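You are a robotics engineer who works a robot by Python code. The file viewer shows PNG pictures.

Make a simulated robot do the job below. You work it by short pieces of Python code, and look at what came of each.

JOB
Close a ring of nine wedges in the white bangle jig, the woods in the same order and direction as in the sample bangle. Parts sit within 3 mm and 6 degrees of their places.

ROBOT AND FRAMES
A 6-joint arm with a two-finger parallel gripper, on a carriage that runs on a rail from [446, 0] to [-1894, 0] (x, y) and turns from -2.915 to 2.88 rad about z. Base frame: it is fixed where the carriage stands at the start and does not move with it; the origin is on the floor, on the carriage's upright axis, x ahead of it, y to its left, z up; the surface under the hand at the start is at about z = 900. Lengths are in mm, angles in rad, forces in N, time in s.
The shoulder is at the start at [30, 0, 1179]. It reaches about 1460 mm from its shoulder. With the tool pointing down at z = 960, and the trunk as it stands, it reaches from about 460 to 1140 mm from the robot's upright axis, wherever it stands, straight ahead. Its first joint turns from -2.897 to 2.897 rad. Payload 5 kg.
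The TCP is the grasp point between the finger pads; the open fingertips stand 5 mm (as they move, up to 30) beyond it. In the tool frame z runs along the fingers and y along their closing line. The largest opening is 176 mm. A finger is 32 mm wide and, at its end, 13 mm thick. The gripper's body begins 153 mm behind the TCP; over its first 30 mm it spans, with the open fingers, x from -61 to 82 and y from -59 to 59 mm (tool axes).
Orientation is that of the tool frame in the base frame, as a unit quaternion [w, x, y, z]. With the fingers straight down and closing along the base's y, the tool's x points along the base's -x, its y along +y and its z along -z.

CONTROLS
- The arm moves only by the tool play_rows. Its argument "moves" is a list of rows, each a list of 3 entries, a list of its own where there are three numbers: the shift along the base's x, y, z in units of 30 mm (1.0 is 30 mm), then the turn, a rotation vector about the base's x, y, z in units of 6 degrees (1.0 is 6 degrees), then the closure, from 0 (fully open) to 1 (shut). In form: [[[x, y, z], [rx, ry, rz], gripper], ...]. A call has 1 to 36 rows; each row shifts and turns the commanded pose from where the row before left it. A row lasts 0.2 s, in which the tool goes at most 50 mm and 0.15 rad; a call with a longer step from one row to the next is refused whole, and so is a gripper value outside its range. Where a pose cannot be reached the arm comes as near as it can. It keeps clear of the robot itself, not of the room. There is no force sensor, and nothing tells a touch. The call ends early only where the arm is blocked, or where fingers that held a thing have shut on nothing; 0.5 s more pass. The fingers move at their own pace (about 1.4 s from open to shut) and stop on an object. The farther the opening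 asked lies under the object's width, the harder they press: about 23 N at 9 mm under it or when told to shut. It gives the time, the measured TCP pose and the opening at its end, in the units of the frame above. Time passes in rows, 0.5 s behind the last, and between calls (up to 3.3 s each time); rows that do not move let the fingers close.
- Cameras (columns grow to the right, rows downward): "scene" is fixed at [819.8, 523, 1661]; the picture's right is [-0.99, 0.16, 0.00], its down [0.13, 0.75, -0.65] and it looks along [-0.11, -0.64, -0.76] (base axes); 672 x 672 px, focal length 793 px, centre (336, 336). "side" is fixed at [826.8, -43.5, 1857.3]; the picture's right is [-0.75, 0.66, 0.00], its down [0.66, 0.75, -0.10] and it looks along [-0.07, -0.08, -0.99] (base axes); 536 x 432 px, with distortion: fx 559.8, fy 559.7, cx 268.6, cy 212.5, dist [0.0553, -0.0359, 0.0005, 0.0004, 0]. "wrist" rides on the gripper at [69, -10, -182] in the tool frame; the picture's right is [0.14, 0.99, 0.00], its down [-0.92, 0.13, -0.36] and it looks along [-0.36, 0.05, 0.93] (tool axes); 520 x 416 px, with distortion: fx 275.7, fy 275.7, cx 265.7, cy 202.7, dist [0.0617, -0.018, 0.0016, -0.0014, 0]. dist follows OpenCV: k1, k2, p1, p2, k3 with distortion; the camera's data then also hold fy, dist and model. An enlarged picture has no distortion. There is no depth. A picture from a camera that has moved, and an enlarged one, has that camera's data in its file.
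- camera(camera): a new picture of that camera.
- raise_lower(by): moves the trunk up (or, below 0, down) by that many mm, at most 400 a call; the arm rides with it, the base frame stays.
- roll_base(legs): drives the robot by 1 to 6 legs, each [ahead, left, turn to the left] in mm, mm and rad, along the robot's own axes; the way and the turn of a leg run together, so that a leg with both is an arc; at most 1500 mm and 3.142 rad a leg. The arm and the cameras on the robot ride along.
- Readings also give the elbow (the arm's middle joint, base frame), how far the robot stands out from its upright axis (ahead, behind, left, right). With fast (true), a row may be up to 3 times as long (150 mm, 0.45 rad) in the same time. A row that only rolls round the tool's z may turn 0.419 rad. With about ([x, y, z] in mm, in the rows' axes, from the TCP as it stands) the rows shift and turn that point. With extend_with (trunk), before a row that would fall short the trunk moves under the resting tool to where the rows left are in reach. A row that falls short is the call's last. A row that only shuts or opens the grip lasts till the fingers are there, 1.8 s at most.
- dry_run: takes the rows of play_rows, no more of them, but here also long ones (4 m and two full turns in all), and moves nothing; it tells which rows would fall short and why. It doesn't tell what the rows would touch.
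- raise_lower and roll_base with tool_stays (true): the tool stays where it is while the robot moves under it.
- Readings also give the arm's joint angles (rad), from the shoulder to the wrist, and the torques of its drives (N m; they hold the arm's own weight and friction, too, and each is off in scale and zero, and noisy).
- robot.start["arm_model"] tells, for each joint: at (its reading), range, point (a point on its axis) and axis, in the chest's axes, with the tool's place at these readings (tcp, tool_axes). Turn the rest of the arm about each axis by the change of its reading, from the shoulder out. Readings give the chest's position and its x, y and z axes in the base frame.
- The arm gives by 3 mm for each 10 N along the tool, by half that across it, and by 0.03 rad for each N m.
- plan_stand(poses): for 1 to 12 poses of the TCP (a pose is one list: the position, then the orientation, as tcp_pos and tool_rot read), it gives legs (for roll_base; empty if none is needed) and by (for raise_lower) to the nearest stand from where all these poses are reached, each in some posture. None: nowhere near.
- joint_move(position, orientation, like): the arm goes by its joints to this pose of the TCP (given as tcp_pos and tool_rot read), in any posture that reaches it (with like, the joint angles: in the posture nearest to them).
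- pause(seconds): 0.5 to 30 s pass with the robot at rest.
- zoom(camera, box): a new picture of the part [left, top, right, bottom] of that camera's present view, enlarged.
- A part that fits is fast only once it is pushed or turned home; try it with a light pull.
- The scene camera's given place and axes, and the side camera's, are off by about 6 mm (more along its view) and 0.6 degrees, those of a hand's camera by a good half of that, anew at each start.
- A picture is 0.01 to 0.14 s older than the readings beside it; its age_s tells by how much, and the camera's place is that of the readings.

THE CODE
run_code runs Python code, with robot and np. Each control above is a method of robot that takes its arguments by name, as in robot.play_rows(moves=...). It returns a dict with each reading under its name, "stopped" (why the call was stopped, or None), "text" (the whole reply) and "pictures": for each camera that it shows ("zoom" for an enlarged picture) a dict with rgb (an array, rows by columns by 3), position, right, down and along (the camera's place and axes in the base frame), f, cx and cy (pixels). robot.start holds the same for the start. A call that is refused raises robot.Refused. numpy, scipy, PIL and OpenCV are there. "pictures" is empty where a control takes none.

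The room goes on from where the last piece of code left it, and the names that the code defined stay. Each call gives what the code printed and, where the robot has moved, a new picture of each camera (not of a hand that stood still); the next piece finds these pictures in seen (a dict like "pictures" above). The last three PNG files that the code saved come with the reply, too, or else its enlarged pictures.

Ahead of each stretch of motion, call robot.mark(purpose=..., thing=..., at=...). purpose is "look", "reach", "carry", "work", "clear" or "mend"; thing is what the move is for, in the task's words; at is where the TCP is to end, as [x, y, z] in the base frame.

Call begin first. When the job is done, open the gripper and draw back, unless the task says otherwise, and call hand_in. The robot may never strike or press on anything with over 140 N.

Request:
begin()

```text
The code runs in /workdir/runs/start0.
t: 0.0
tcp_pos: [693.1, 15.3, 1198.1]
tool_rot: [0.0, 0.0, 1.0, 0.0]
grip_width: 175.8
joint angles: [-0.021, 0.34, 0.0, 1.869, 0.0, 0.93, 0.021]
joint torques: [-0.11, -46.18, -2.67, -20.83, -0.62, 0.09, -0.2]
elbow: [289.0, 7.4, 1781.5]
trunk travel left (down, up): [-146.0, 204.0]
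robot x, y, heading: [2.1, -2.7, 0.003]
stands out: [755.0, 2124.0, 351.0, 247.0]
chest position: [-0.4, -0.1, 1179.4]
chest axes: [[1.0, 0.0, 0.0], [0.0, 1.0, 0.0], [0.0, 0.0, 1.0]]
at 0 s; pictures: scene, wrist, side
```

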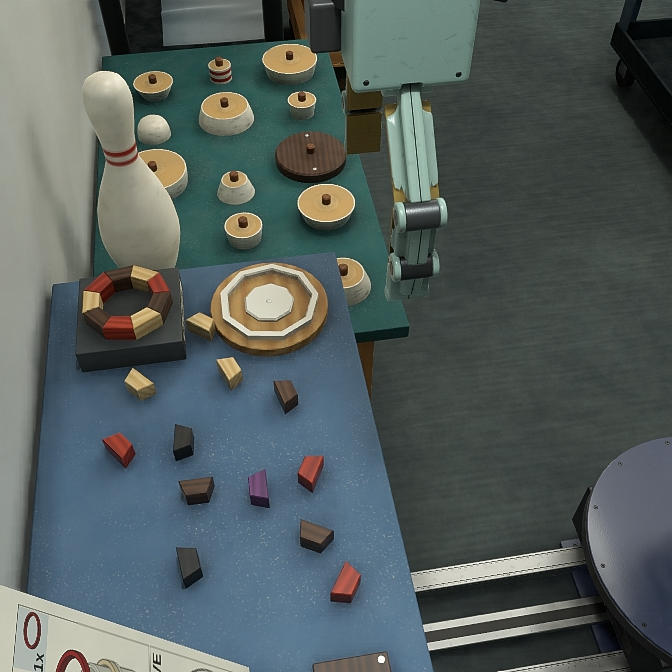

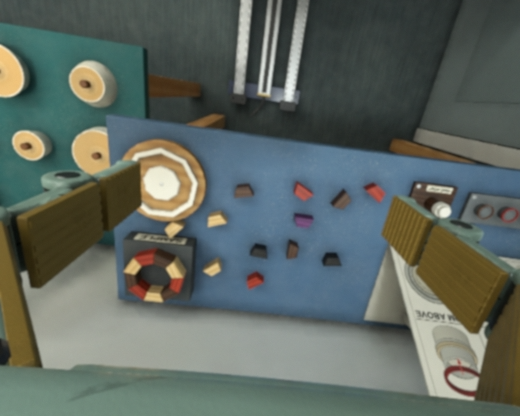

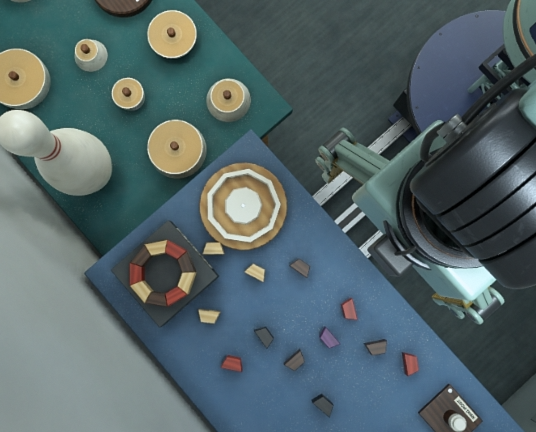

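```python
import json
from PIL import Image
print({k:(v if k not in('pictures',) else list(v.keys())) for k,v in robot.start.items()})
for c,p in robot.start['pictures'].items():
    print(c,{k:(v if k!='rgb' else v.shape) for k,v in p.items()})
Z={}
def zoom(name,cam,box):
    r=robot.zoom(camera=cam,box=box)
    p=r['pictures']['zoom']
    Z[name]=p
    Image.fromarray(p['rgb']).save(name+'.png')
    print(name,{k:(v if k!='rgb' else v.shape) for k,v in p.items()})
    return p
zoom('sc_sample','scene',[65,250,195,380])
zoom('sc_jig','scene',[195,235,345,385])
zoom('sd_sample','side',[105,215,225,335])
```

```text
{'stopped': None, 'text': 't: 0.0\ntcp_pos: [693.1, 15.3, 1198.1]\ntool_rot: [0.0, 0.0, 1.0, 0.0]\ngrip_width: 175.8\njoint angles: [-0.021, 0.34, 0.0, 1.869, 0.0, 0.93, 0.021]\njoint torques: [-0.11, -46.18, -2.67, -20.83, -0.62, 0.09, -0.2]\nelbow: [289.0, 7.4, 1781.5]\ntrunk travel left (down, up): [-146.0, 204.0]\nrobot x, y, heading: [2.1, -2.7, 0.003]\nstands out: [755.0, 2124.0, 351.0, 247.0]\nchest position: [-0.4, -0.1, 1179.4]\nchest axes: [[1.0, 0.0, 0.0], [0.0, 1.0, 0.0], [0.0, 0.0, 1.0]]', 't': 0.0, 'tcp_pos': [693.1, 15.3, 1198.1], 'tool_rot': [0.0, 0.0, 1.0, 0.0], 'grip_width': 175.8, 'joint angles': [-0.021, 0.34, 0.0, 1.869, 0.0, 0.93, 0.021], 'joint torques': [-0.11, -46.18, -2.67, -20.83, -0.62, 0.09, -0.2], 'elbow': [289.0, 7.4, 1781.5], 'trunk travel left (down, up)': [-146.0, 204.0], 'robot x, y, heading': [2.1, -2.7, 0.003], 'stands out': [755.0, 2124.0, 351.0, 247.0], 'chest position': [-0.4, -0.1, 1179.4], 'chest axes': [[1.0, 0.0, 0.0], [0.0, 1.0, 0.0], [0.0, 0.0, 1.0]], 'pictures': ['scene', 'wrist', 'side'], 'arm_model': {'at': [-0.02129, 0.34086, 0.0, 1.86977, 0.0, 0.93096, 0.02129], 'range': [[-2.86234, 2.86234], [-1.46608, 2.05949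], [0.0, 0.0], [0.03491, 2.56563], [-2.86234, 2.86234], [-2.00713, 2.00713], [-3.00197, 3.00197]], 'point': [[30.0, 0.0, -178.0], [30.0, 0.0, 0.0], [95.1, 1.4, 183.7], [289.5, 5.5, 597.2], [437.1, 8.7, 543.4], [693.6, 14.1, 352.5], [693.6, 14.1, 282.5]], 'axis': [[0.0, 0.0, -1.0], [-0.0213, 0.9998, 0.0], [0.0, 0.0, 0.0], [-0.0213, 0.9998, 0.0], [0.8021, 0.0171, -0.597], [-0.0213, 0.9998, 0.0], [0.0, 0.0, -1.0]], 'slides': [False, False, False, False, False, False, False], 'tcp': [693.6, 14.1, 19.5], 'tool_axes': [[-1.0, -0.0001, 0.0], [-0.0001, 1.0, 0.0], [0.0, 0.0, -1.0]]}}
scene {'position': array([ 819.8,  523. , 1661. ]), 'right': array([-0.9864,  0.1644,  0.    ]), 'down': array([ 0.1252,  0.751 , -0.6483]), 'along': array([-0.1066, -0.6395, -0.7614]), 'f': 792.7, 'cx': 336.0, 'cy': 336.0, 'age_s': 0.053, 'rgb': (672, 672, 3)}
wrist {'position': array([ 625.6,    3. , 1379.3]), 'right': array([-1.383e-01,  9.904e-01, -2.000e-04]), 'down': array([0.9228, 0.1289, 0.363 ]), 'along': array([ 0.3596,  0.05  , -0.9317]), 'f': 275.7, 'cx': 265.7, 'cy': 202.7, 'fy': 275.7, 'dist': array([ 0.0617, -0.018 ,  0.0016, -0.0014,  0.    ]), 'model': 'radial', 'age_s': 0.024, 'rgb': (416, 520, 3)}
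side {'position': array([ 826.8,  -43.5, 1857.3]), 'right': array([-0.75  ,  0.6614,  0.    ]), 'down': array([ 0.6579,  0.746 , -0.1036]), 'along': array([-0.0685, -0.0777, -0.9946]), 'f': 559.8, 'cx': 268.6, 'cy': 212.5, 'fy': 559.7, 'dist': array([ 0.0553, -0.0359,  0.0005,  0.0004,  0.    ]), 'model': 'radial', 'age_s': 0.02, 'rgb': (432, 536, 3)}
sc_sample {'position': array([ 819.8,  523. , 1661. ]), 'right': array([-0.9864,  0.1644,  0.    ]), 'down': array([ 0.1252,  0.751 , -0.6483]), 'along': array([-0.1066, -0.6395, -0.7614]), 'f': 4097.5, 'cx': 1400.9, 'cy': 444.6, 'age_s': 0.053, 'rgb': (672, 672, 3)}
sc_jig {'position': array([ 819.8,  523. , 1661. ]), 'right': array([-0.9864,  0.1644,  0.    ]), 'down': array([ 0.1252,  0.751 , -0.6483]), 'along': array([-0.1066, -0.6395, -0.7614]), 'f': 3551.2, 'cx': 631.7, 'cy': 452.5, 'age_s': 0.053, 'rgb': (672, 672, 3)}
sd_sample {'position': array([ 826.8,  -43.5, 1857.3]), 'right': array([-0.75  ,  0.6614,  0.    ]), 'down': array([ 0.6579,  0.746 , -0.1036]), 'along': array([-0.0685, -0.0777, -0.9946]), 'f': 2030.1, 'cx': 642.1, 'cy': -9.2, 'age_s': 0.02, 'rgb': (434, 536, 3)}
at 0 s; pictures: sc_sample.png, sc_jig.png, sd_sample.png
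```

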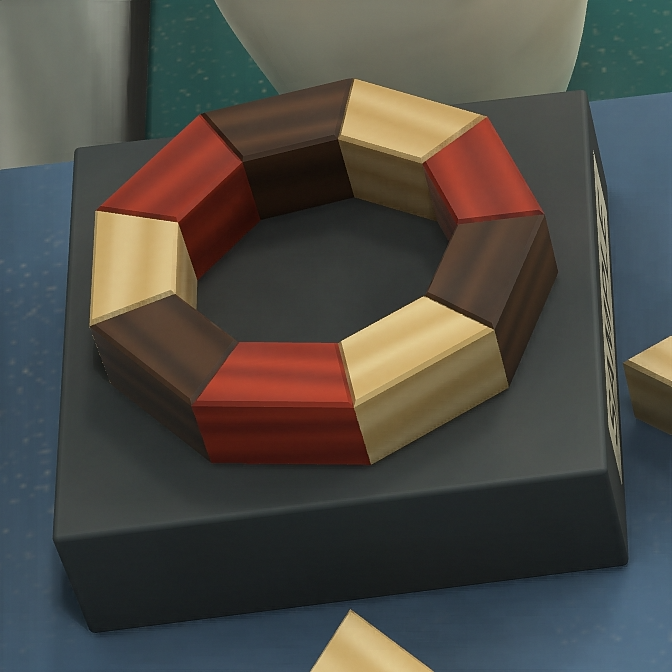

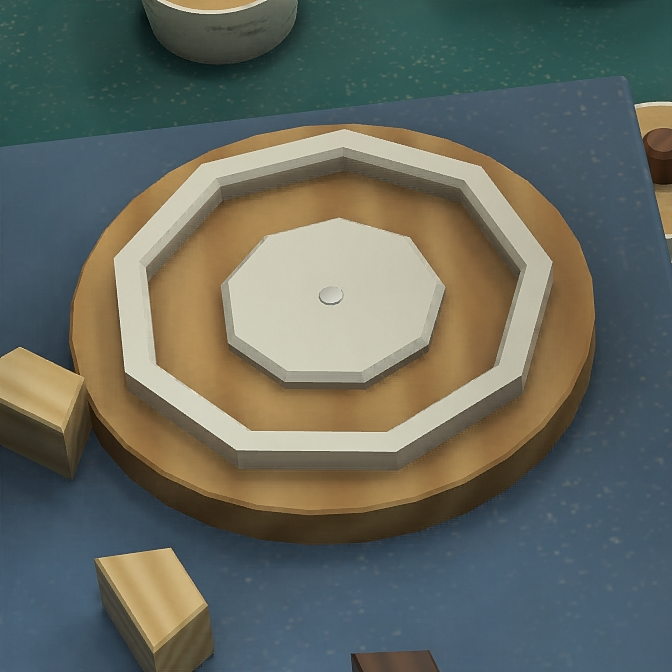

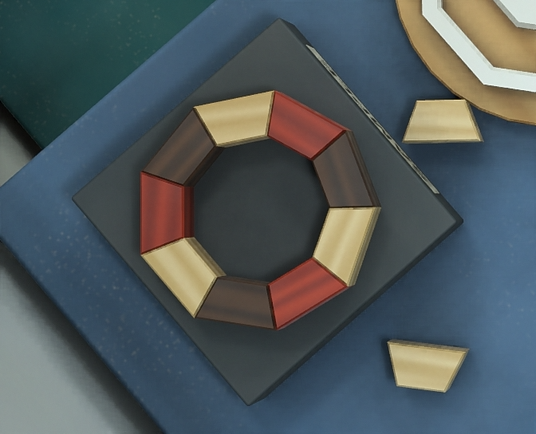

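```python
zoom('sd_jig','side',[190,155,300,255])
zoom('sd_ctrl','side',[410,370,490,432])
zoom('wr_ctrl','wrist',[380,160,520,416])
```

```text
sd_jig {'position': array([ 826.8,  -43.5, 1857.3]), 'right': array([-0.75  ,  0.6614,  0.    ]), 'down': array([ 0.6579,  0.746 , -0.1036]), 'along': array([-0.0685, -0.0777, -0.9946]), 'f': 2429.9, 'cx': 370.2, 'cy': 249.2, 'age_s': 0.02, 'rgb': (434, 536, 3)}
sd_ctrl {'position': array([ 826.8,  -43.5, 1857.3]), 'right': array([-0.75  ,  0.6614,  0.    ]), 'down': array([ 0.6579,  0.746 , -0.1036]), 'along': array([-0.0685, -0.0777, -0.9946]), 'f': 3798.7, 'cx': -948.9, 'cy': -1048.2, 'age_s': 0.02, 'rgb': (434, 536, 3)}
wr_ctrl {'position': array([ 625.6,    3. , 1379.3]), 'right': array([-1.383e-01,  9.904e-01, -2.000e-04]), 'down': array([0.9228, 0.1289, 0.363 ]), 'along': array([ 0.3596,  0.05  , -0.9317]), 'f': 464.1, 'cx': 81.5, 'cy': 71.2, 'age_s': 0.024, 'rgb': (417, 520, 3)}
at 0 s; pictures: sd_jig.png, sd_ctrl.png, wr_ctrl.png
```

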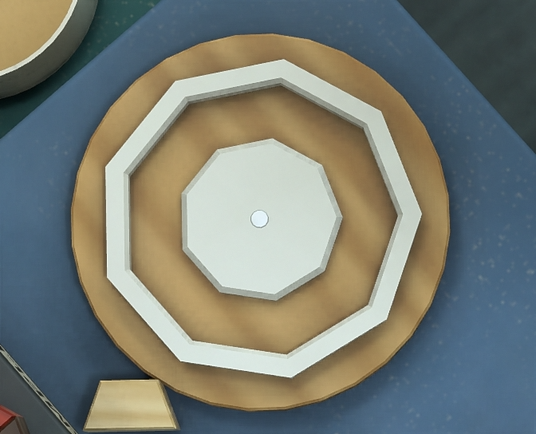

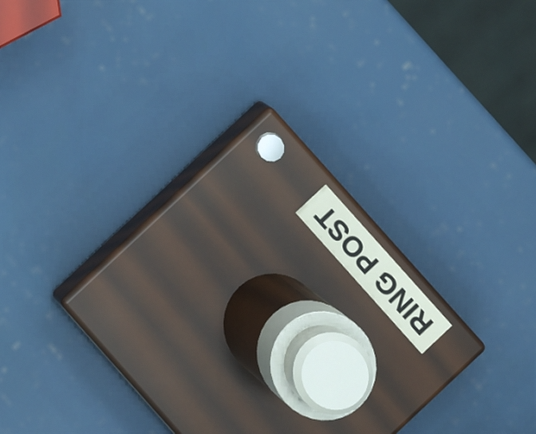

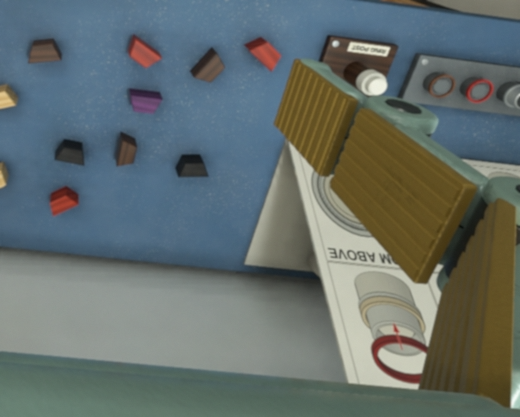

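```python
zoom('sc_w1','scene',[90,295,320,525])
zoom('sc_w2','scene',[160,420,380,640])
zoom('sd_w','side',[185,230,430,425])
```

```text
sc_w1 {'position': array([ 819.8,  523. , 1661. ]), 'right': array([-0.9864,  0.1644,  0.    ]), 'down': array([ 0.1252,  0.751 , -0.6483]), 'along': array([-0.1066, -0.6395, -0.7614]), 'f': 2316.0, 'cx': 718.7, 'cy': 119.8, 'age_s': 0.053, 'rgb': (672, 672, 3)}
sc_w2 {'position': array([ 819.8,  523. , 1661. ]), 'right': array([-0.9864,  0.1644,  0.    ]), 'down': array([ 0.1252,  0.751 , -0.6483]), 'along': array([-0.1066, -0.6395, -0.7614]), 'f': 2421.3, 'cx': 537.6, 'cy': -256.6, 'age_s': 0.053, 'rgb': (672, 672, 3)}
sd_w {'position': array([ 826.8,  -43.5, 1857.3]), 'right': array([-0.75  ,  0.6614,  0.    ]), 'down': array([ 0.6579,  0.746 , -0.1036]), 'along': array([-0.0685, -0.0777, -0.9946]), 'f': 1229.0, 'cx': 183.2, 'cy': -33.7, 'age_s': 0.02, 'rgb': (434, 536, 3)}
at 0 s; pictures: sc_w1.png, sc_w2.png, sd_w.png
```

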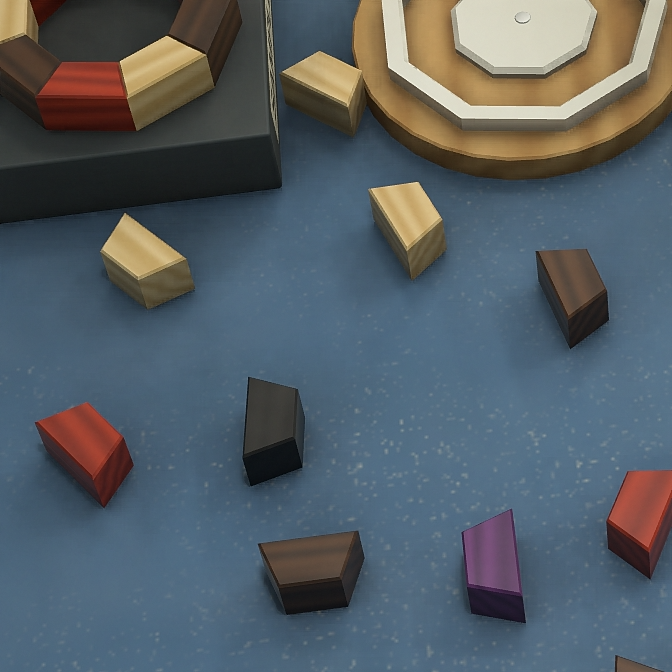

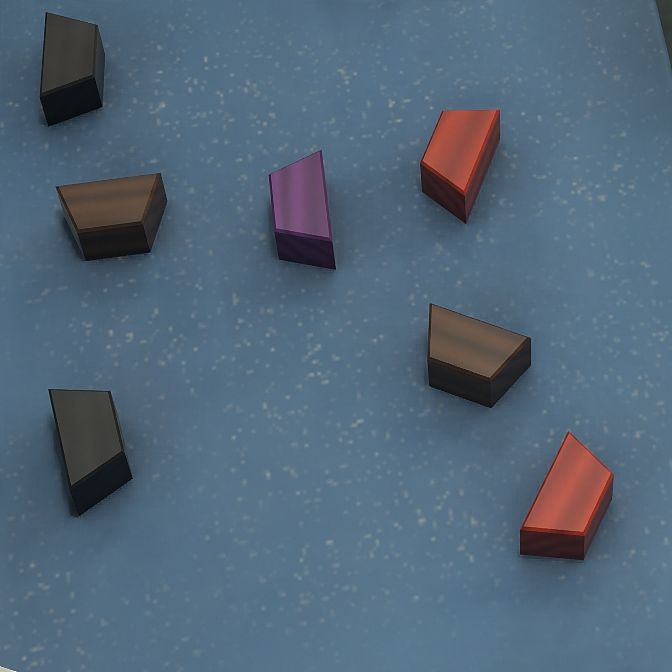

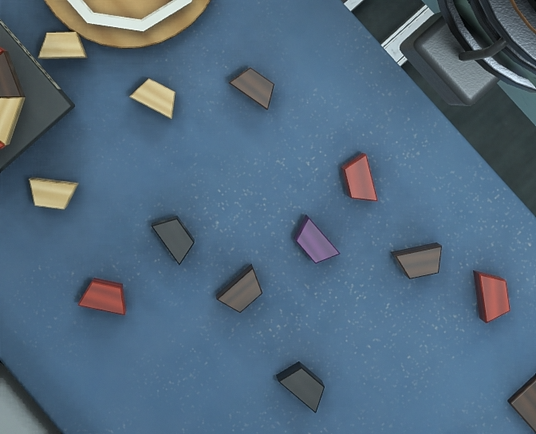

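```python
import cv2
from scipy.optimize import least_squares
from scipy.spatial.transform import Rotation as Rot
np.set_printoptions(precision=2,suppress=True,linewidth=160)
def ray(p,uv):
    d=p['right']*(uv[0]-p['cx'])/p['f']+p['down']*(uv[1]-p['cy'])/p['f']+p['along']
    return np.array(p['position'],float),d/np.linalg.norm(d)
def tri(obs):
    A=np.zeros((3,3));b=np.zeros(3);rs=[]
    for n,uv in obs:
        o,d=ray(Z[n],uv);M=np.eye(3)-np.outer(d,d);A+=M;b+=M@o;rs.append((o,M))
    X=np.linalg.solve(A,b)
    return X,[round(float(np.linalg.norm(M@(X-o))),2) for o,M in rs]
def onz(n,uv,z):
    o,d=ray(Z[n],uv);return o+d*(z-o[2])/d[2]
print('pin',tri([('sc_jig',(331,294)),('sd_jig',(259.5,218))]))
sc=[(345,129),(483,166),(553,262),(522,376),(397,452),(237,450),(124,373),(114,259),(203,164)]
sd=[(176,81),(284,59),(382,113),(422,214),(387,320),(291,378),(181,361),(107,277),(105,166)]
for a,b in zip(sc,sd): print(tri([('sc_jig',a),('sd_jig',b)]))
print('sample')
sc=[(354,79),(486,116),(543,213),(494,331),(355,406),(193,406),(90,326),(96,210),(204,114)]
sd=[(194,107),(275,91),(349,130),(380,207),(354,286),(277,330),(195,318),(140,254),(140,172)]
for a,b in zip(sc,sd): print(tri([('sc_sample',a),('sd_sample',b)]))
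zoom('sc_grip','scene',[290,0,500,310])
zoom('sd_grip','side',[300,110,520,340])
zoom('wr_full0','wrist',[0,0,520,416])
```

```text
pin (array([ 789.51, -151.71,  941.68]), [2.14, 2.14])
(array([ 778.78, -211.71,  945.6 ]), [1.93, 1.93])
(array([ 742.04, -191.07,  944.91]), [1.61, 1.61])
(array([ 727.91, -150.85,  944.71]), [1.72, 1.72])
(array([ 742.14, -112.03,  942.82]), [1.91, 1.91])
(array([778.78, -90.6 , 942.96]), [1.94, 1.94])
(array([820.49, -98.05, 943.18]), [2.09, 2.09])
(array([ 847.71, -130.2 ,  943.39]), [2.47, 2.47])
(array([ 847.59, -172.59,  944.02]), [2.21, 2.21])
(array([ 820.24, -204.99,  944.81]), [1.89, 1.89])
sample
(array([ 947.46, -202.25,  979.16]), [2.42, 2.42])
(array([ 916.78, -184.31,  979.55]), [2.53, 2.53])
(array([ 904.12, -150.3 ,  979.74]), [2.94, 2.94])
(array([ 915.96, -116.44,  978.58]), [3.18, 3.18])
(array([946.34, -98.15, 979.46]), [3.36, 3.36])
(array([ 982.77, -105.94,  977.33]), [2.62, 2.62])
(array([1005.76, -132.95,  978.32]), [2.73, 2.73])
(array([1005.91, -169.4 ,  978.29]), [2.67, 2.67])
(array([ 982.58, -196.24,  979.1 ]), [2.03, 2.03])
sc_grip {'position': array([ 819.8,  523. , 1661. ]), 'right': array([-0.99,  0.16,  0.  ]), 'down': array([ 0.13,  0.75, -0.65]), 'along': array([-0.11, -0.64, -0.76]), 'f': 1718.3, 'cx': 208.1, 'cy': 728.4, 'age_s': 0.053, 'rgb': (672, 672, 3)}
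sd_grip {'position': array([ 826.8,  -43.5, 1857.3]), 'right': array([-0.75,  0.66,  0.  ]), 'down': array([ 0.66,  0.75, -0.1 ]), 'along': array([-0.07, -0.08, -0.99]), 'f': 1058.9, 'cx': 23.1, 'cy': 193.4, 'age_s': 0.02, 'rgb': (434, 536, 3)}
wr_full0 {'position': array([ 625.6,    3. , 1379.3]), 'right': array([-0.14,  0.99, -0.  ]), 'down': array([0.92, 0.13, 0.36]), 'along': array([ 0.36,  0.05, -0.93]), 'f': 284.3, 'cx': 264.4, 'cy': 204.1, 'age_s': 0.024, 'rgb': (417, 520, 3)}
at 0 s; pictures: sc_grip.png, sd_grip.png, wr_full0.png
```

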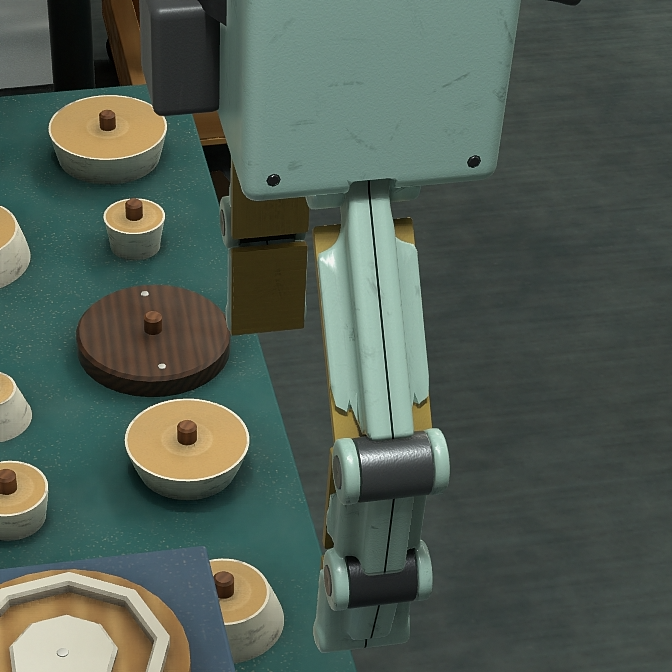

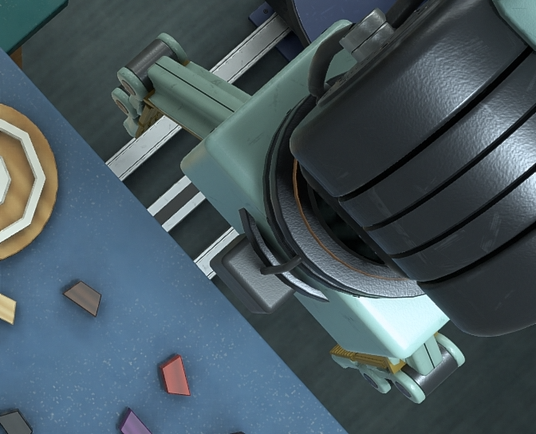

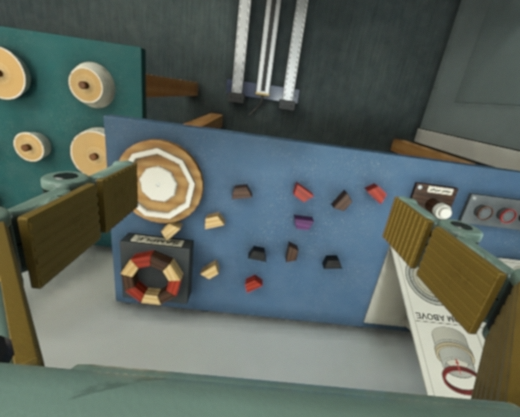

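```python
def zoomq(name,cam,box,save=False):
    r=robot.zoom(camera=cam,box=[int(round(b)) for b in box])
    p=dict(r['pictures']['zoom']);p['cam']=cam
    p['tcp']=np.array(r['tcp_pos']) if 'tcp_pos' in r else None
    p['q']=np.array(r['tool_rot']) if 'tool_rot' in r else None
    Z[name]=p
    if save: Image.fromarray(p['rgb']).save(name+'.png')
    return p
for n in Z: Z[n]=dict(Z[n]); Z[n]['cam']={'sc':'scene','sd':'side','wr':'wrist'}[n[:2]]
Wpx={'M1':((201,325),(213,248),(175,230)),'M2':((230,372),(256,272),(218,219)),'M3':((140,384),(209,316),(213,267)),
'B1':((286,395),(300,268),(244,190)),'B2':((197,490),(294,360),(293,249)),'B3':((316,536),(375,347),(342,199)),
'R1':((119,449),(232,364),(255,280)),'R2':((311,473),(349,309),(303,191)),'R3':((346,583),(410,364),(374,192)),
'K1':((184,442),(264,337),(259,251)),'K2':((189,567),(323,405),(332,259)),'P1':((259,489),(329,337),(303,220))}
for k,(a,b,c) in Wpx.items():
    zoomq('sc_'+k,'scene',[a[0]-56,a[1]-56,a[0]+56,a[1]+56])
    t=min(b[1]-36,432-72)
    zoomq('sd_'+k,'side',[b[0]-45,t,b[0]+45,t+72])
    zoomq('wr_'+k,'wrist',[c[0]-43,c[1]-35,c[0]+43,c[1]+35])
print(Z['sc_M1'].keys(),Z['sc_M1']['tcp'],Z['sc_M1']['f'],Z['sd_M1']['f'],Z['wr_M1']['f'])
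def crop(im,c,s):
    return np.array(Image.fromarray(im).crop((int(c[0]-s),int(c[1]-s),int(c[0]-s)+2*s,int(c[1]-s)+2*s)))
def mont(ims,n):
    while len(ims)%n: ims=ims+[np.zeros_like(ims[0])]
    return np.vstack([np.hstack(ims[i:i+n]) for i in range(0,len(ims),n)])
Image.fromarray(mont([crop(Z['sc_'+k]['rgb'],(336,336),150) for k in Wpx],4)).save('a.png')
Image.fromarray(mont([cv2.resize(crop(Z['sd_'+k]['rgb'],(268,217 if k!='K2' else 270),100),(300,300),interpolation=cv2.INTER_CUBIC) for k in Wpx],4)).save('b.png')
Image.fromarray(mont([cv2.resize(crop(Z['wr_'+k]['rgb'],(260,208),100),(300,300),interpolation=cv2.INTER_CUBIC) for k in Wpx],4)).save('c.png')
```

```text
dict_keys(['position', 'right', 'down', 'along', 'f', 'cx', 'cy', 'age_s', 'rgb', 'cam', 'tcp', 'q']) None 4756.0 3338.4 1652.8
at 0 s; pictures: a.png, b.png, c.png
```

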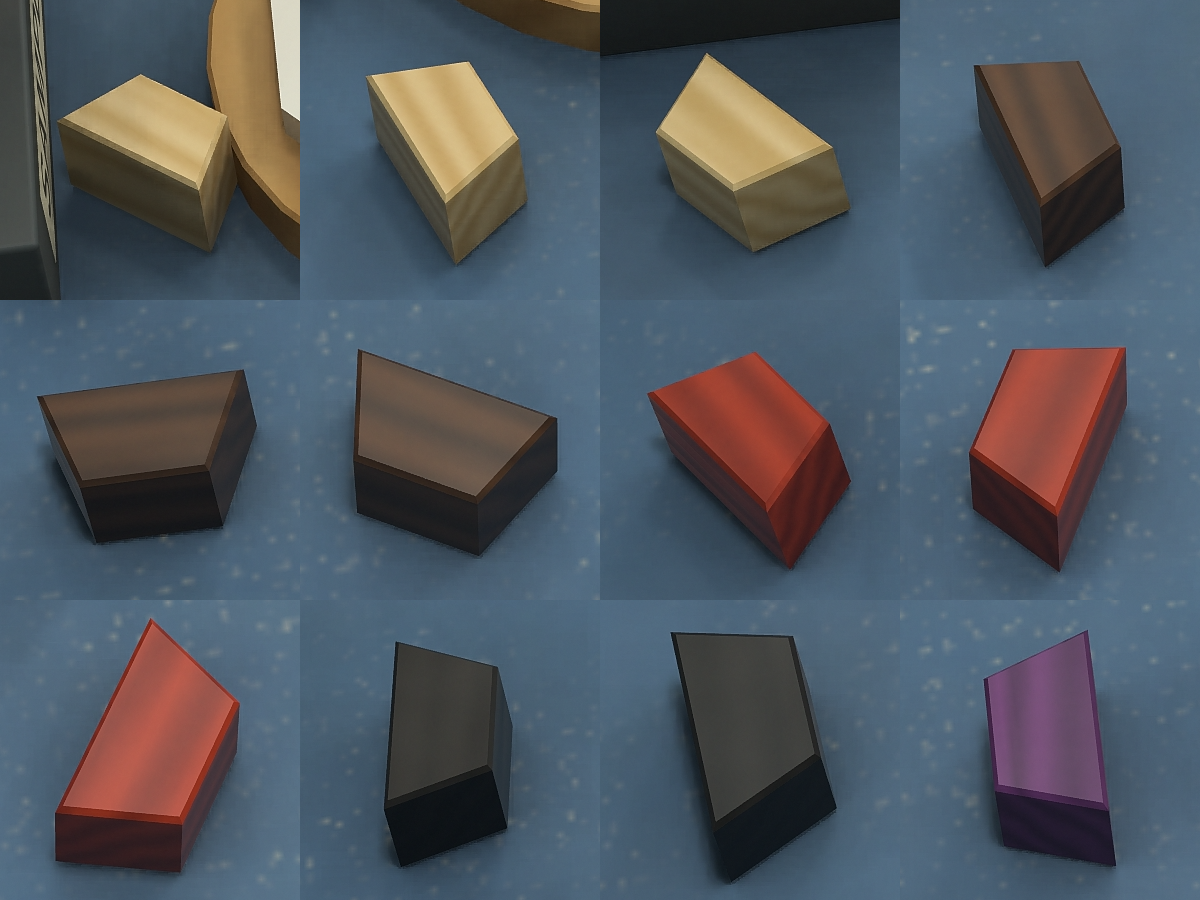

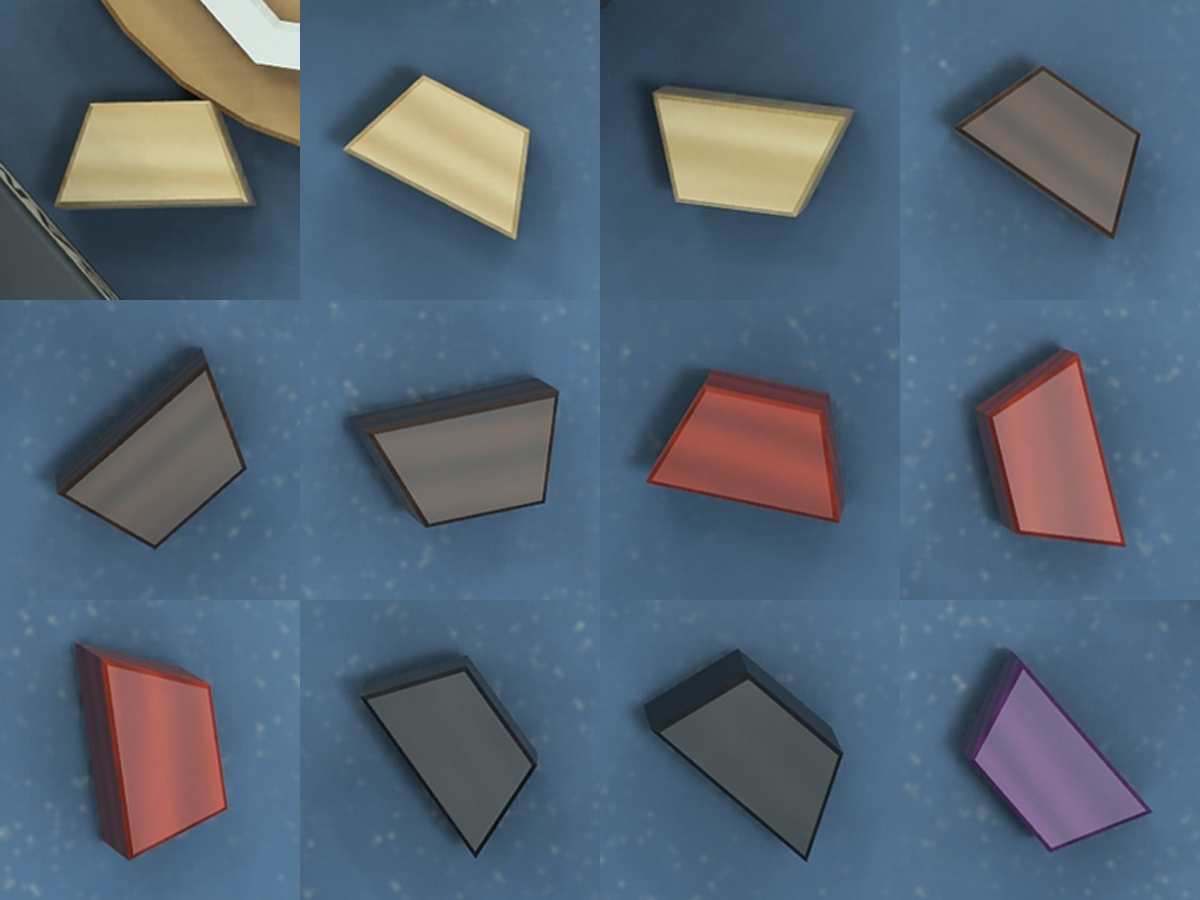

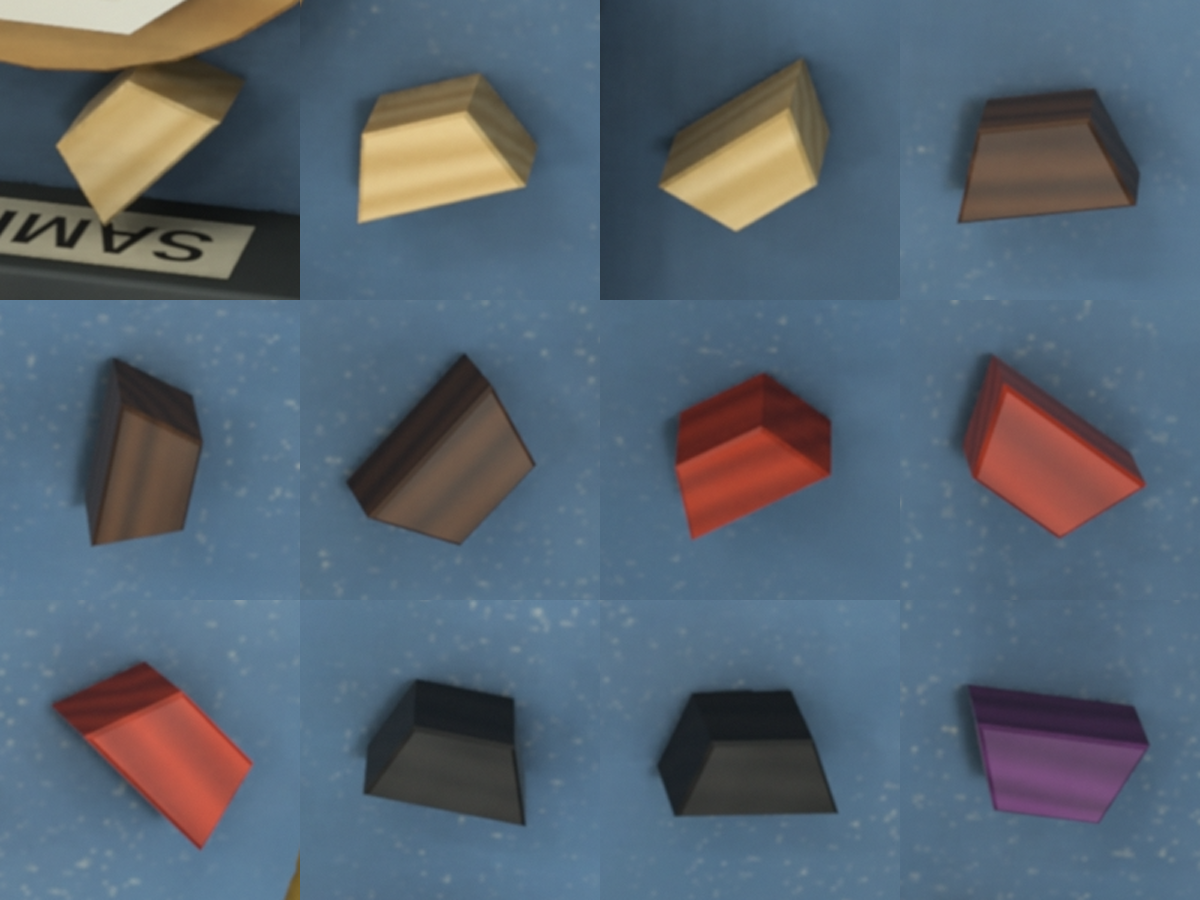

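```python
lib=r'''
import numpy as np, cv2
from PIL import Image
from scipy.optimize import least_squares
from scipy.spatial.transform import Rotation as Rot
from scipy.spatial import ConvexHull
from scipy.ndimage import map_coordinates, gaussian_filter1d
def camRT(p,P):
    R=np.array([p['right'],p['down'],p['along']],float).T
    U,_,Vt=np.linalg.svd(R);R=U@Vt
    t=np.array(p['position'],float)
    e=P['c_'+p['cam']]
    if p['cam']=='wrist' and ('s_%s'%p.get('st')) in P: e=e+P['s_%s'%p['st']]
    t=t+R@e[:3];R=R@Rot.from_rotvec(e[3:]*1e-3).as_matrix()
    return R,t
def proj(p,P,X,RT=None):
    R,t=RT if RT is not None else camRT(p,P)
    c=(np.atleast_2d(X)-t)@R
    return np.c_[p['cx']+p['f']*c[:,0]/c[:,2],p['cy']+p['f']*c[:,1]/c[:,2]]
def cray(p,P,uv):
    R,t=camRT(p,P);d=R@np.array([(uv[0]-p['cx'])/p['f'],(uv[1]-p['cy'])/p['f'],1.]);return t,d/np.linalg.norm(d)
def conz(p,P,uv,z):
    o,d=cray(p,P,uv);return o+d*(z-o[2])/d[2]
def wlocal(sh):
    L,W,H,c,a=sh; ta=np.tan(np.radians(a)); ca=np.cos(np.radians(a))
    def ring(i,z):
        w=W/2-i;l=L/2-i/ca
        return [[w,-(l+w*ta),z],[w,l+w*ta,z],[-w,l-w*ta,z],[-w,-(l-w*ta),z]]
    return np.array(ring(0,0)+ring(0,H-c)+ring(c,H))
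def Rz(a): 
    c,s=np.cos(a),np.sin(a);return np.array([[c,-s,0],[s,c,0],[0,0,1.]])
def wverts(P,k):
    w=P['w_'+k]; V=wlocal(P['shape'])
    if len(w)==3:
        z=P['zt'][0] if not k.endswith('j') else P['jz'][0]
        return V@Rz(np.radians(w[2])).T+[w[0],w[1],z]
    R=Rot.from_rotvec(np.radians([w[4],w[5],0])).as_matrix()@Rz(np.radians(w[2]))
    h=np.array([0,0,P['shape'][2]/2])
    return (V-h)@R.T+h+[w[0],w[1],w[3]]
def nona(P,ap,z):
    x,y,t=P['jig'];a=np.radians(t+20+40*np.arange(9));r=ap/np.cos(np.radians(20))
    return np.c_[x+r*np.cos(a),y+r*np.sin(a),np.full(9,z)]
def jverts(P):
    zf,hf,hh=P['jz'];ao,ai,ah,c,cz=P['jd']
    return np.vstack([nona(P,ao,zf+hf),nona(P,ao,zf),nona(P,ai+c,zf+hf),nona(P,ai,zf+hf-cz),nona(P,ai,zf),nona(P,ah-c,zf+hh),nona(P,ah,zf+hh-cz),nona(P,ah,zf)])
def verts(P,k): return jverts(P) if k=='jig' else wverts(P,k)
def edge_pts(img,a,b,rng,n=10,sig=1.0,thr=3):
    d=b-a;L=np.linalg.norm(d)
    if L<14: return None
    d/=L;nn=np.array([-d[1],d[0]])
    ts=np.linspace(.15,.85,n);s=np.arange(-rng-3,rng+3.01,.5)
    C=a+np.outer(ts*L,d);al=np.linspace(-1,1,5)*min(3,L*.035)
    G=C[:,None,None,:]+s[None,:,None,None]*nn+al[None,None,:,None]*d
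    h,w=img.shape[:2]
    ok=((G[...,0]>1)&(G[...,0]<w-2)&(G[...,1]>1)&(G[...,1]<h-2)).all((1,2))
    V=np.stack([map_coordinates(img[...,c],[G[...,1]-.5,G[...,0]-.5],order=1,output=float) for c in range(3)],-1).mean(2)
    g=np.linalg.norm(gaussian_filter1d(V,sig*2,axis=1,order=1),axis=-1)*2
    out=[]
    for i in range(n):
        if not ok[i]: continue
        j=6+np.argmax(g[i,6:-6])
        if g[i,j]<thr or g[i,j-1]>g[i,j] or g[i,j+1]>g[i,j]: continue
        den=g[i,j-1]-2*g[i,j]+g[i,j+1];o=.5*(g[i,j-1]-g[i,j+1])/den if den<0 else 0
        out.append(C[i]+nn*(s[j]+o*.5))
    return np.array(out) if len(out)>=3 else None
def sil_edges(uv):
    h=ConvexHull(uv).vertices;return [(h[i],h[(i+1)%len(h)]) for i in range(len(h))]
def measure(Z,P,n,k,rng,edges=None,npt=10):
    p=Z[n];uv=proj(p,P,verts(P,k));I=[];J=[];Q=[]
    for i,j in (edges if edges is not None else sil_edges(uv)):
        q=edge_pts(p['rgb'],uv[i].copy(),uv[j].copy(),rng,n=npt)
        if q is not None: I+=[i]*len(q);J+=[j]*len(q);Q.append(q)
    if not Q: return None
    return (n,k,np.array(I),np.array(J),np.vstack(Q))
def eres(Z,P,o):
    n,k,I,J,Q=o;uv=proj(Z[n],P,verts(P,k));d=uv[J]-uv[I];d/=np.linalg.norm(d,axis=1)[:,None];r=Q-uv[I]
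    return r[:,0]*d[:,1]-r[:,1]*d[:,0]
def deps(Z,o):
    n,k=o[:2];p=Z[n];s={'c_'+p['cam']}
    if p['cam']=='wrist': s.add('s_%s'%p.get('st'))
    s|={'jig','jz','jd'} if k=='jig' else {'w_'+k,'shape','zt','jz'}
    return s
def solve(Z,P,obs,free,pri,it=8,sig=1.5,fs=0.7,extra=None,verbose=True):
    idx={};n=0
    for k in free: idx[k]=n;n+=len(P[k])
    for _ in range(it):
        H=np.eye(n)*1e-6;g=np.zeros(n);allr=[]
        items=[((lambda P,o=o:eres(Z,P,o)),deps(Z,o),True) for o in obs]+[(f,d,False) for f,d in (extra or [])]
        for f,dp,rob in items:
            r=f(P)
            if rob: allr.append(r);w=1/(1+(r/fs)**2)/sig**2
            else: w=np.ones(len(r))
            cols=[];ids=[]
            for k in dp:
                if k in idx:
                    for i in range(len(P[k])):
                        P[k][i]+=1e-4;cols.append((f(P)-r)/1e-4);P[k][i]-=1e-4;ids.append(idx[k]+i)
            if not cols: continue
            Jm=np.array(cols).T;H[np.ix_(ids,ids)]+=Jm.T@(Jm*w[:,None]);g[ids]+=Jm.T@(w*r)
        for k,(m,s) in pri.items():
            if k in idx:
                ids=np.arange(idx[k],idx[k]+len(P[k]));s=np.array(s,float);H[ids,ids]+=1/s**2;g[ids]+=(P[k]-m)/s**2
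        dx=-np.linalg.solve(H,g)
        for k in free: P[k]+=dx[idx[k]:idx[k]+len(P[k])]
        if np.abs(dx).max()<2e-3: break
    sd=np.sqrt(np.diag(np.linalg.inv(H)))
    if verbose and allr: r=np.concatenate(allr);print('n',len(r),'med|r|',np.median(np.abs(r)).round(2),'frac>2',(np.abs(r)>2).mean().round(3))
    return {k:sd[idx[k]:idx[k]+len(P[k])] for k in free}
WE=[(r*4+i,r*4+(i+1)%4) for r in range(3) for i in range(4)]+[(i,i+4) for i in range(8)]
def draw(Z,P,n,ks,sc=1,edges=None,col=(0,255,0)):
    p=Z[n];im=cv2.resize(p['rgb'],None,fx=sc,fy=sc,interpolation=cv2.INTER_CUBIC).copy()
    for k in ks:
        uv=proj(p,P,verts(P,k))
        E=edges if edges is not None else ([(r*9+i,r*9+(i+1)%9) for r in range(8) for i in range(9)] if k=='jig' else sil_edges(uv))
        for i,j in E:
            cv2.line(im,tuple(int(v) for v in (uv[i]*sc-.5)*16),tuple(int(v) for v in (uv[j]*sc-.5)*16),col,1,cv2.LINE_AA,4)
    return im
'''
open('lib.py','w').write(lib);exec(lib)
for n in Z:
    if Z[n]['cam']=='wrist': Z[n]['st']=0
P={'c_scene':np.zeros(6),'c_side':np.zeros(6),'c_wrist':np.zeros(6),'shape':np.array([29,19.5,24,.8,20.]),'zt':np.array([908.])}
picks={'M1':[(55,207),(248,205),(90,101),(211,100)],'M2':[(343,149),(516,240),(423,75),(530,130)],'M3':[(654,95),(847,117),(675,202),(797,217)],
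'B1':[(953,128),(1114,239),(1043,66),(1140,135)],'B2':[(58,493),(207,365),(156,549),(246,469)],'B3':[(368,431),(558,393),(426,527),(546,503)],
'R1':[(646,482),(839,522),(706,387),(826,412)],'R2':[(1079,355),(1126,547),(989,417),(1017,534)],'R3':[(104,660),(128,860),(211,686),(228,808)],
'K1':[(362,699),(475,858),(466,668),(537,767)],'K2':[(656,732),(808,861),(747,675),(843,755)],'P1':[(1022,665),(1152,812),(972,760),(1050,852)]}
for k,pp in picks.items():
    X=np.array([conz(Z['sd_'+k],P,((u%300)/1.5+168,(v%300)/1.5+(117 if k!='K2' else 170)),931) for u,v in pp])
    c=X.mean(0);d=X[:2].mean(0)-X[2:].mean(0)
    P['w_'+k]=np.array([c[0],c[1],np.degrees(np.arctan2(d[1],d[0]))])
    print(k,P['w_'+k],np.linalg.norm(X[0]-X[1]).round(1),np.linalg.norm(X[2]-X[3]).round(1),np.linalg.norm(d).round(1))
Image.fromarray(mont([crop(draw(Z,P,'sc_'+k,[k]),(336,336),150) for k in Wpx],4)).save('a.png')
Image.fromarray(mont([crop(draw(Z,P,'wr_'+k,[k],1.5),(390,312),150) for k in Wpx],4)).save('c.png')
```

```text
M1 [ 871.02 -131.73   49.72] 35.6 22.4 19.5
M2 [842.96 -55.65  21.47] 35.9 22.1 18.9
M3 [ 949.54  -52.78 -138.86] 35.5 22.4 18.8
B1 [782.23 -12.51  13.25] 35.9 21.9 18.7
B2 [890.23  95.06 -90.42] 35.3 21.6 18.7
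B3 [ 776.93  166.1  -119.69] 35.1 22.1 18.6
R1 [969.01  29.71  35.75] 35.6 22.2 18.6
R2 [770.52  91.41 152.28] 35.5 21.6 18.7
R3 [752.57 220.26 -34.5 ] 35.3 21.6 18.8
K1 [901.14  32.26  -5.61] 35.0 21.9 18.6
K2 [900.85 175.41   9.66] 35.0 22.0 18.2
P1 [826.42 103.73 179.47] 35.1 21.5 18.4
at 0 s; pictures: a.png, c.png
```

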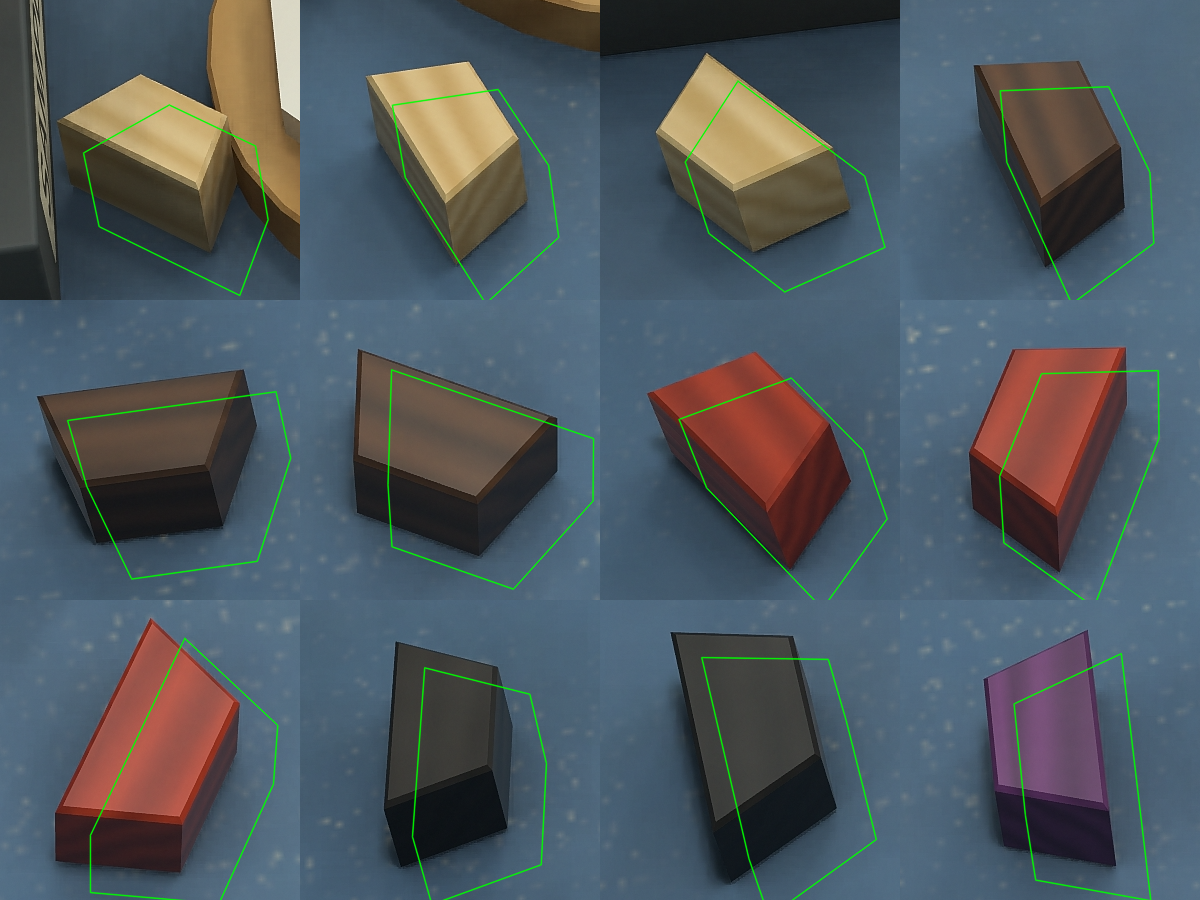

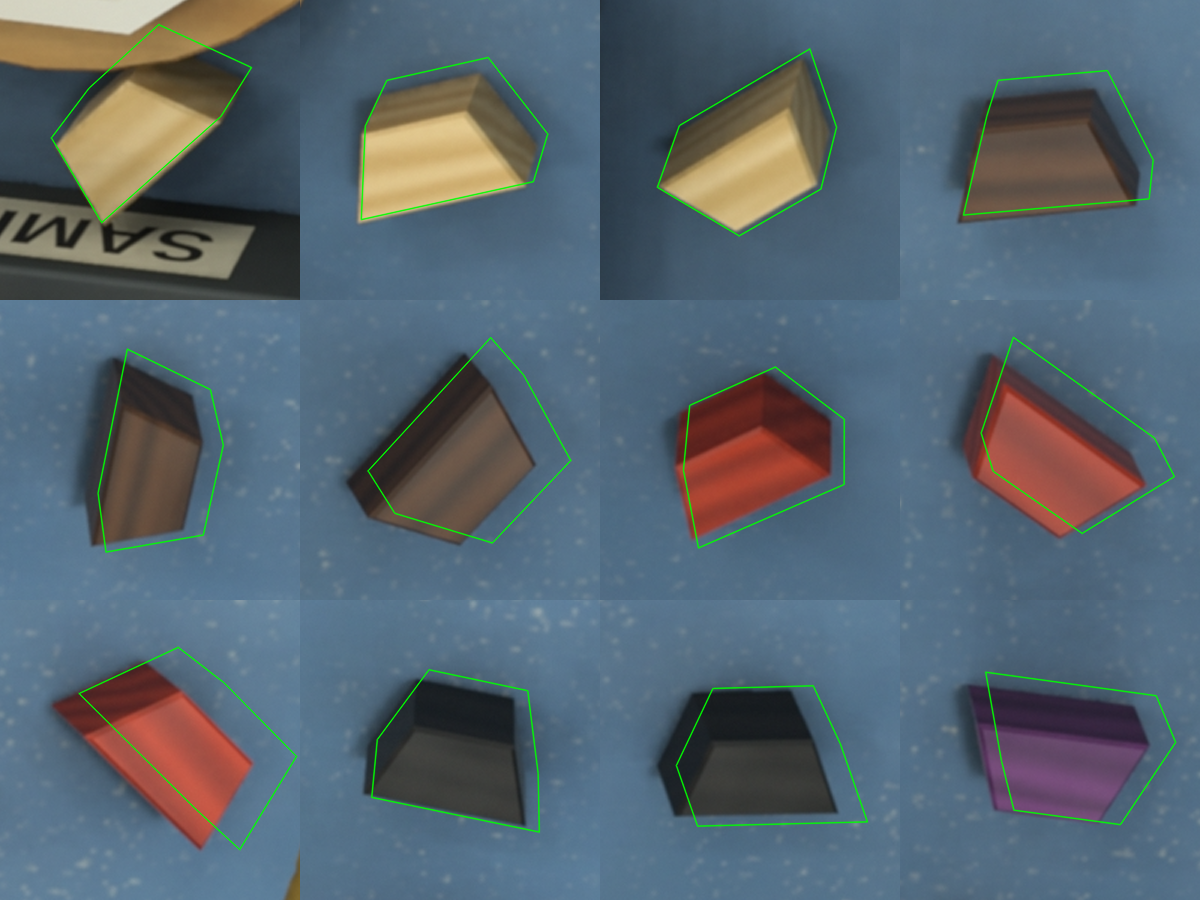

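```python
lib2=r'''
def best_shift(p,uv,E,R):
    im=cv2.GaussianBlur(p['rgb'].astype(np.float32),(0,0),2.0)
    gx=cv2.Sobel(im,cv2.CV_32F,1,0);gy=cv2.Sobel(im,cv2.CV_32F,0,1)
    pts=[];ns=[]
    for i,j in E:
        d=uv[j]-uv[i];L=np.linalg.norm(d)
        if L<8: continue
        for t in np.linspace(.1,.9,max(3,int(L/6))): pts.append(uv[i]+t*d);ns.append([-d[1]/L,d[0]/L])
    pts=np.array(pts);ns=np.array(ns);s=np.arange(-R,R+1);h,w=im.shape[:2]
    X=np.clip(pts[:,0].astype(int)[:,None,None]+s[None,None,:],0,w-1);Y=np.clip(pts[:,1].astype(int)[:,None,None]+s[None,:,None],0,h-1)
    g=np.linalg.norm(gx[Y,X]*ns[:,0,None,None,None]+gy[Y,X]*ns[:,1,None,None,None],axis=-1)
    sc=np.sqrt(g).sum(0);a,b=np.unravel_index(sc.argmax(),sc.shape)
    return np.array([s[b],s[a]],float)
def measure(Z,P,n,k,rng,edges=None,npt=10,search=0):
    p=Z[n];uv=proj(p,P,verts(P,k));I=[];J=[];Q=[]
    E=edges if edges is not None else sil_edges(uv)
    if search: uv=uv+best_shift(p,uv,E,search)
    for i,j in E:
        q=edge_pts(p['rgb'],uv[i].copy(),uv[j].copy(),rng,n=npt)
        if q is not None: I+=[i]*len(q);J+=[j]*len(q);Q.append(q)
    if not Q: return None
    return (n,k,np.array(I),np.array(J),np.vstack(Q))
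'''
open('lib.py','a').write(lib2);exec(lib2)
P['shape']=np.array([28.6,18.7,20,.8,20.]);P['zt'][0]=912
P['jz']=np.array([930.,9,9])
pri={'c_scene':(0,[4,4,8,7,7,7]),'c_side':(0,[4,4,8,7,7,7]),'c_wrist':(0,[2.5,2.5,4,4,4,4])}
free=['c_scene','c_side','c_wrist','shape','zt']+['w_'+k for k in Wpx]
for rng,se,fs in[(5,45,30),(3,8,2),(2,0,.7)]:
    obs=[o for o in(measure(Z,P,c+'_'+k,k,rng,search=se) for k in Wpx for c in('sc','sd','wr')) if o]
    sd_=solve(Z,P,obs,free,pri,fs=fs)
for k in free: print(k,P[k],sd_[k])
for o in obs: r=eres(Z,P,o);print(o[0],len(r),np.median(r).round(2),np.median(abs(r)).round(2),end=' | ')
Image.fromarray(mont([crop(draw(Z,P,'sc_'+k,[k]),(336,336),150) for k in Wpx],4)).save('a.png')
Image.fromarray(mont([crop(draw(Z,P,'wr_'+k,[k],1.5),(390,312),150) for k in Wpx],4)).save('c.png')
```

```text
n 1912 med|r| 0.63 frac>2 0.142
n 1852 med|r| 0.26 frac>2 0.055
n 1702 med|r| 0.13 frac>2 0.018
c_scene [  0.77   0.68   2.62 -12.65  -1.11  -2.94] [2.46 2.98 5.22 0.71 2.04 2.32]
c_side [-2.38  2.08  2.12 -1.64 -3.39 -0.69] [2.68 2.59 4.93 2.36 1.83 2.91]
c_wrist [ 0.07 -0.62 -2.42 -0.43  3.23  3.26] [2.05 2.16 2.86 1.15 1.58 2.72]
shape [29.15 19.06 20.2  -0.05 19.92] [0.27 0.18 0.2  0.05 0.14]
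zt [899.02] [5.43]
w_M1 [ 877.99 -133.82   49.77] [2.72 2.73 0.33]
w_M2 [849.55 -56.89  21.28] [2.51 2.35 0.31]
w_M3 [ 957.21  -53.95 -138.44] [3.15 2.42 0.32]
w_B1 [788.01 -13.2   13.82] [2.23 2.18 0.31]
w_B2 [897.    95.41 -90.58] [2.72 2.19 0.35]
w_B3 [ 782.62  166.91 -119.79] [2.17 2.33 0.34]
w_R1 [976.9   29.33  37.2 ] [3.25 2.25 0.32]
w_R2 [776.14  91.43 151.83] [2.15 2.12 0.3 ]
w_R3 [757.97 221.52 -34.73] [2.11 2.57 0.29]
w_K1 [908.02  31.78  -5.36] [2.8  2.18 0.32]
w_K2 [907.76 176.36   9.03] [2.78 2.44 0.35]
w_P1 [832.57 103.99 179.77] [2.37 2.16 0.33]
sc_M1 54 0.1 0.13 | sd_M1 40 -0.17 0.17 | wr_M1 52 0.04 0.24 | sc_M2 55 0.05 0.08 | sd_M2 40 0.08 0.09 | wr_M2 59 0.06 0.18 | sc_M3 54 -0.04 0.08 | sd_M3 40 -0.1 0.11 | wr_M3 58 0.02 0.09 | sc_B1 54 -0.0 0.08 | sd_B1 36 -0.29 0.36 | wr_B1 57 0.0 0.14 | sc_B2 49 0.18 0.18 | sd_B2 17 0.16 0.16 | wr_B2 54 -0.15 0.18 | sc_B3 42 0.0 0.05 | sd_B3 50 0.03 0.16 | wr_B3 57 0.0 0.14 | sc_R1 50 -0.04 0.07 | sd_R1 42 -0.03 0.21 | wr_R1 59 -0.16 0.16 | sc_R2 47 -0.0 0.07 | sd_R2 39 -0.04 0.08 | wr_R2 58 -0.16 0.19 | sc_R3 43 0.01 0.08 | sd_R3 53 0.01 0.09 | wr_R3 60 -0.05 0.12 | sc_K1 46 -0.05 0.09 | sd_K1 25 0.12 0.12 | wr_K1 49 -0.17 0.17 | sc_K2 32 0.0 0.11 | sd_K2 58 0.09 0.11 | wr_K2 59 -0.19 0.21 | sc_P1 45 0.2 0.2 | sd_P1 13 -0.16 0.19 | wr_P1 56 0.13 0.26 |
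at 0 s; pictures: a.png, c.png
```

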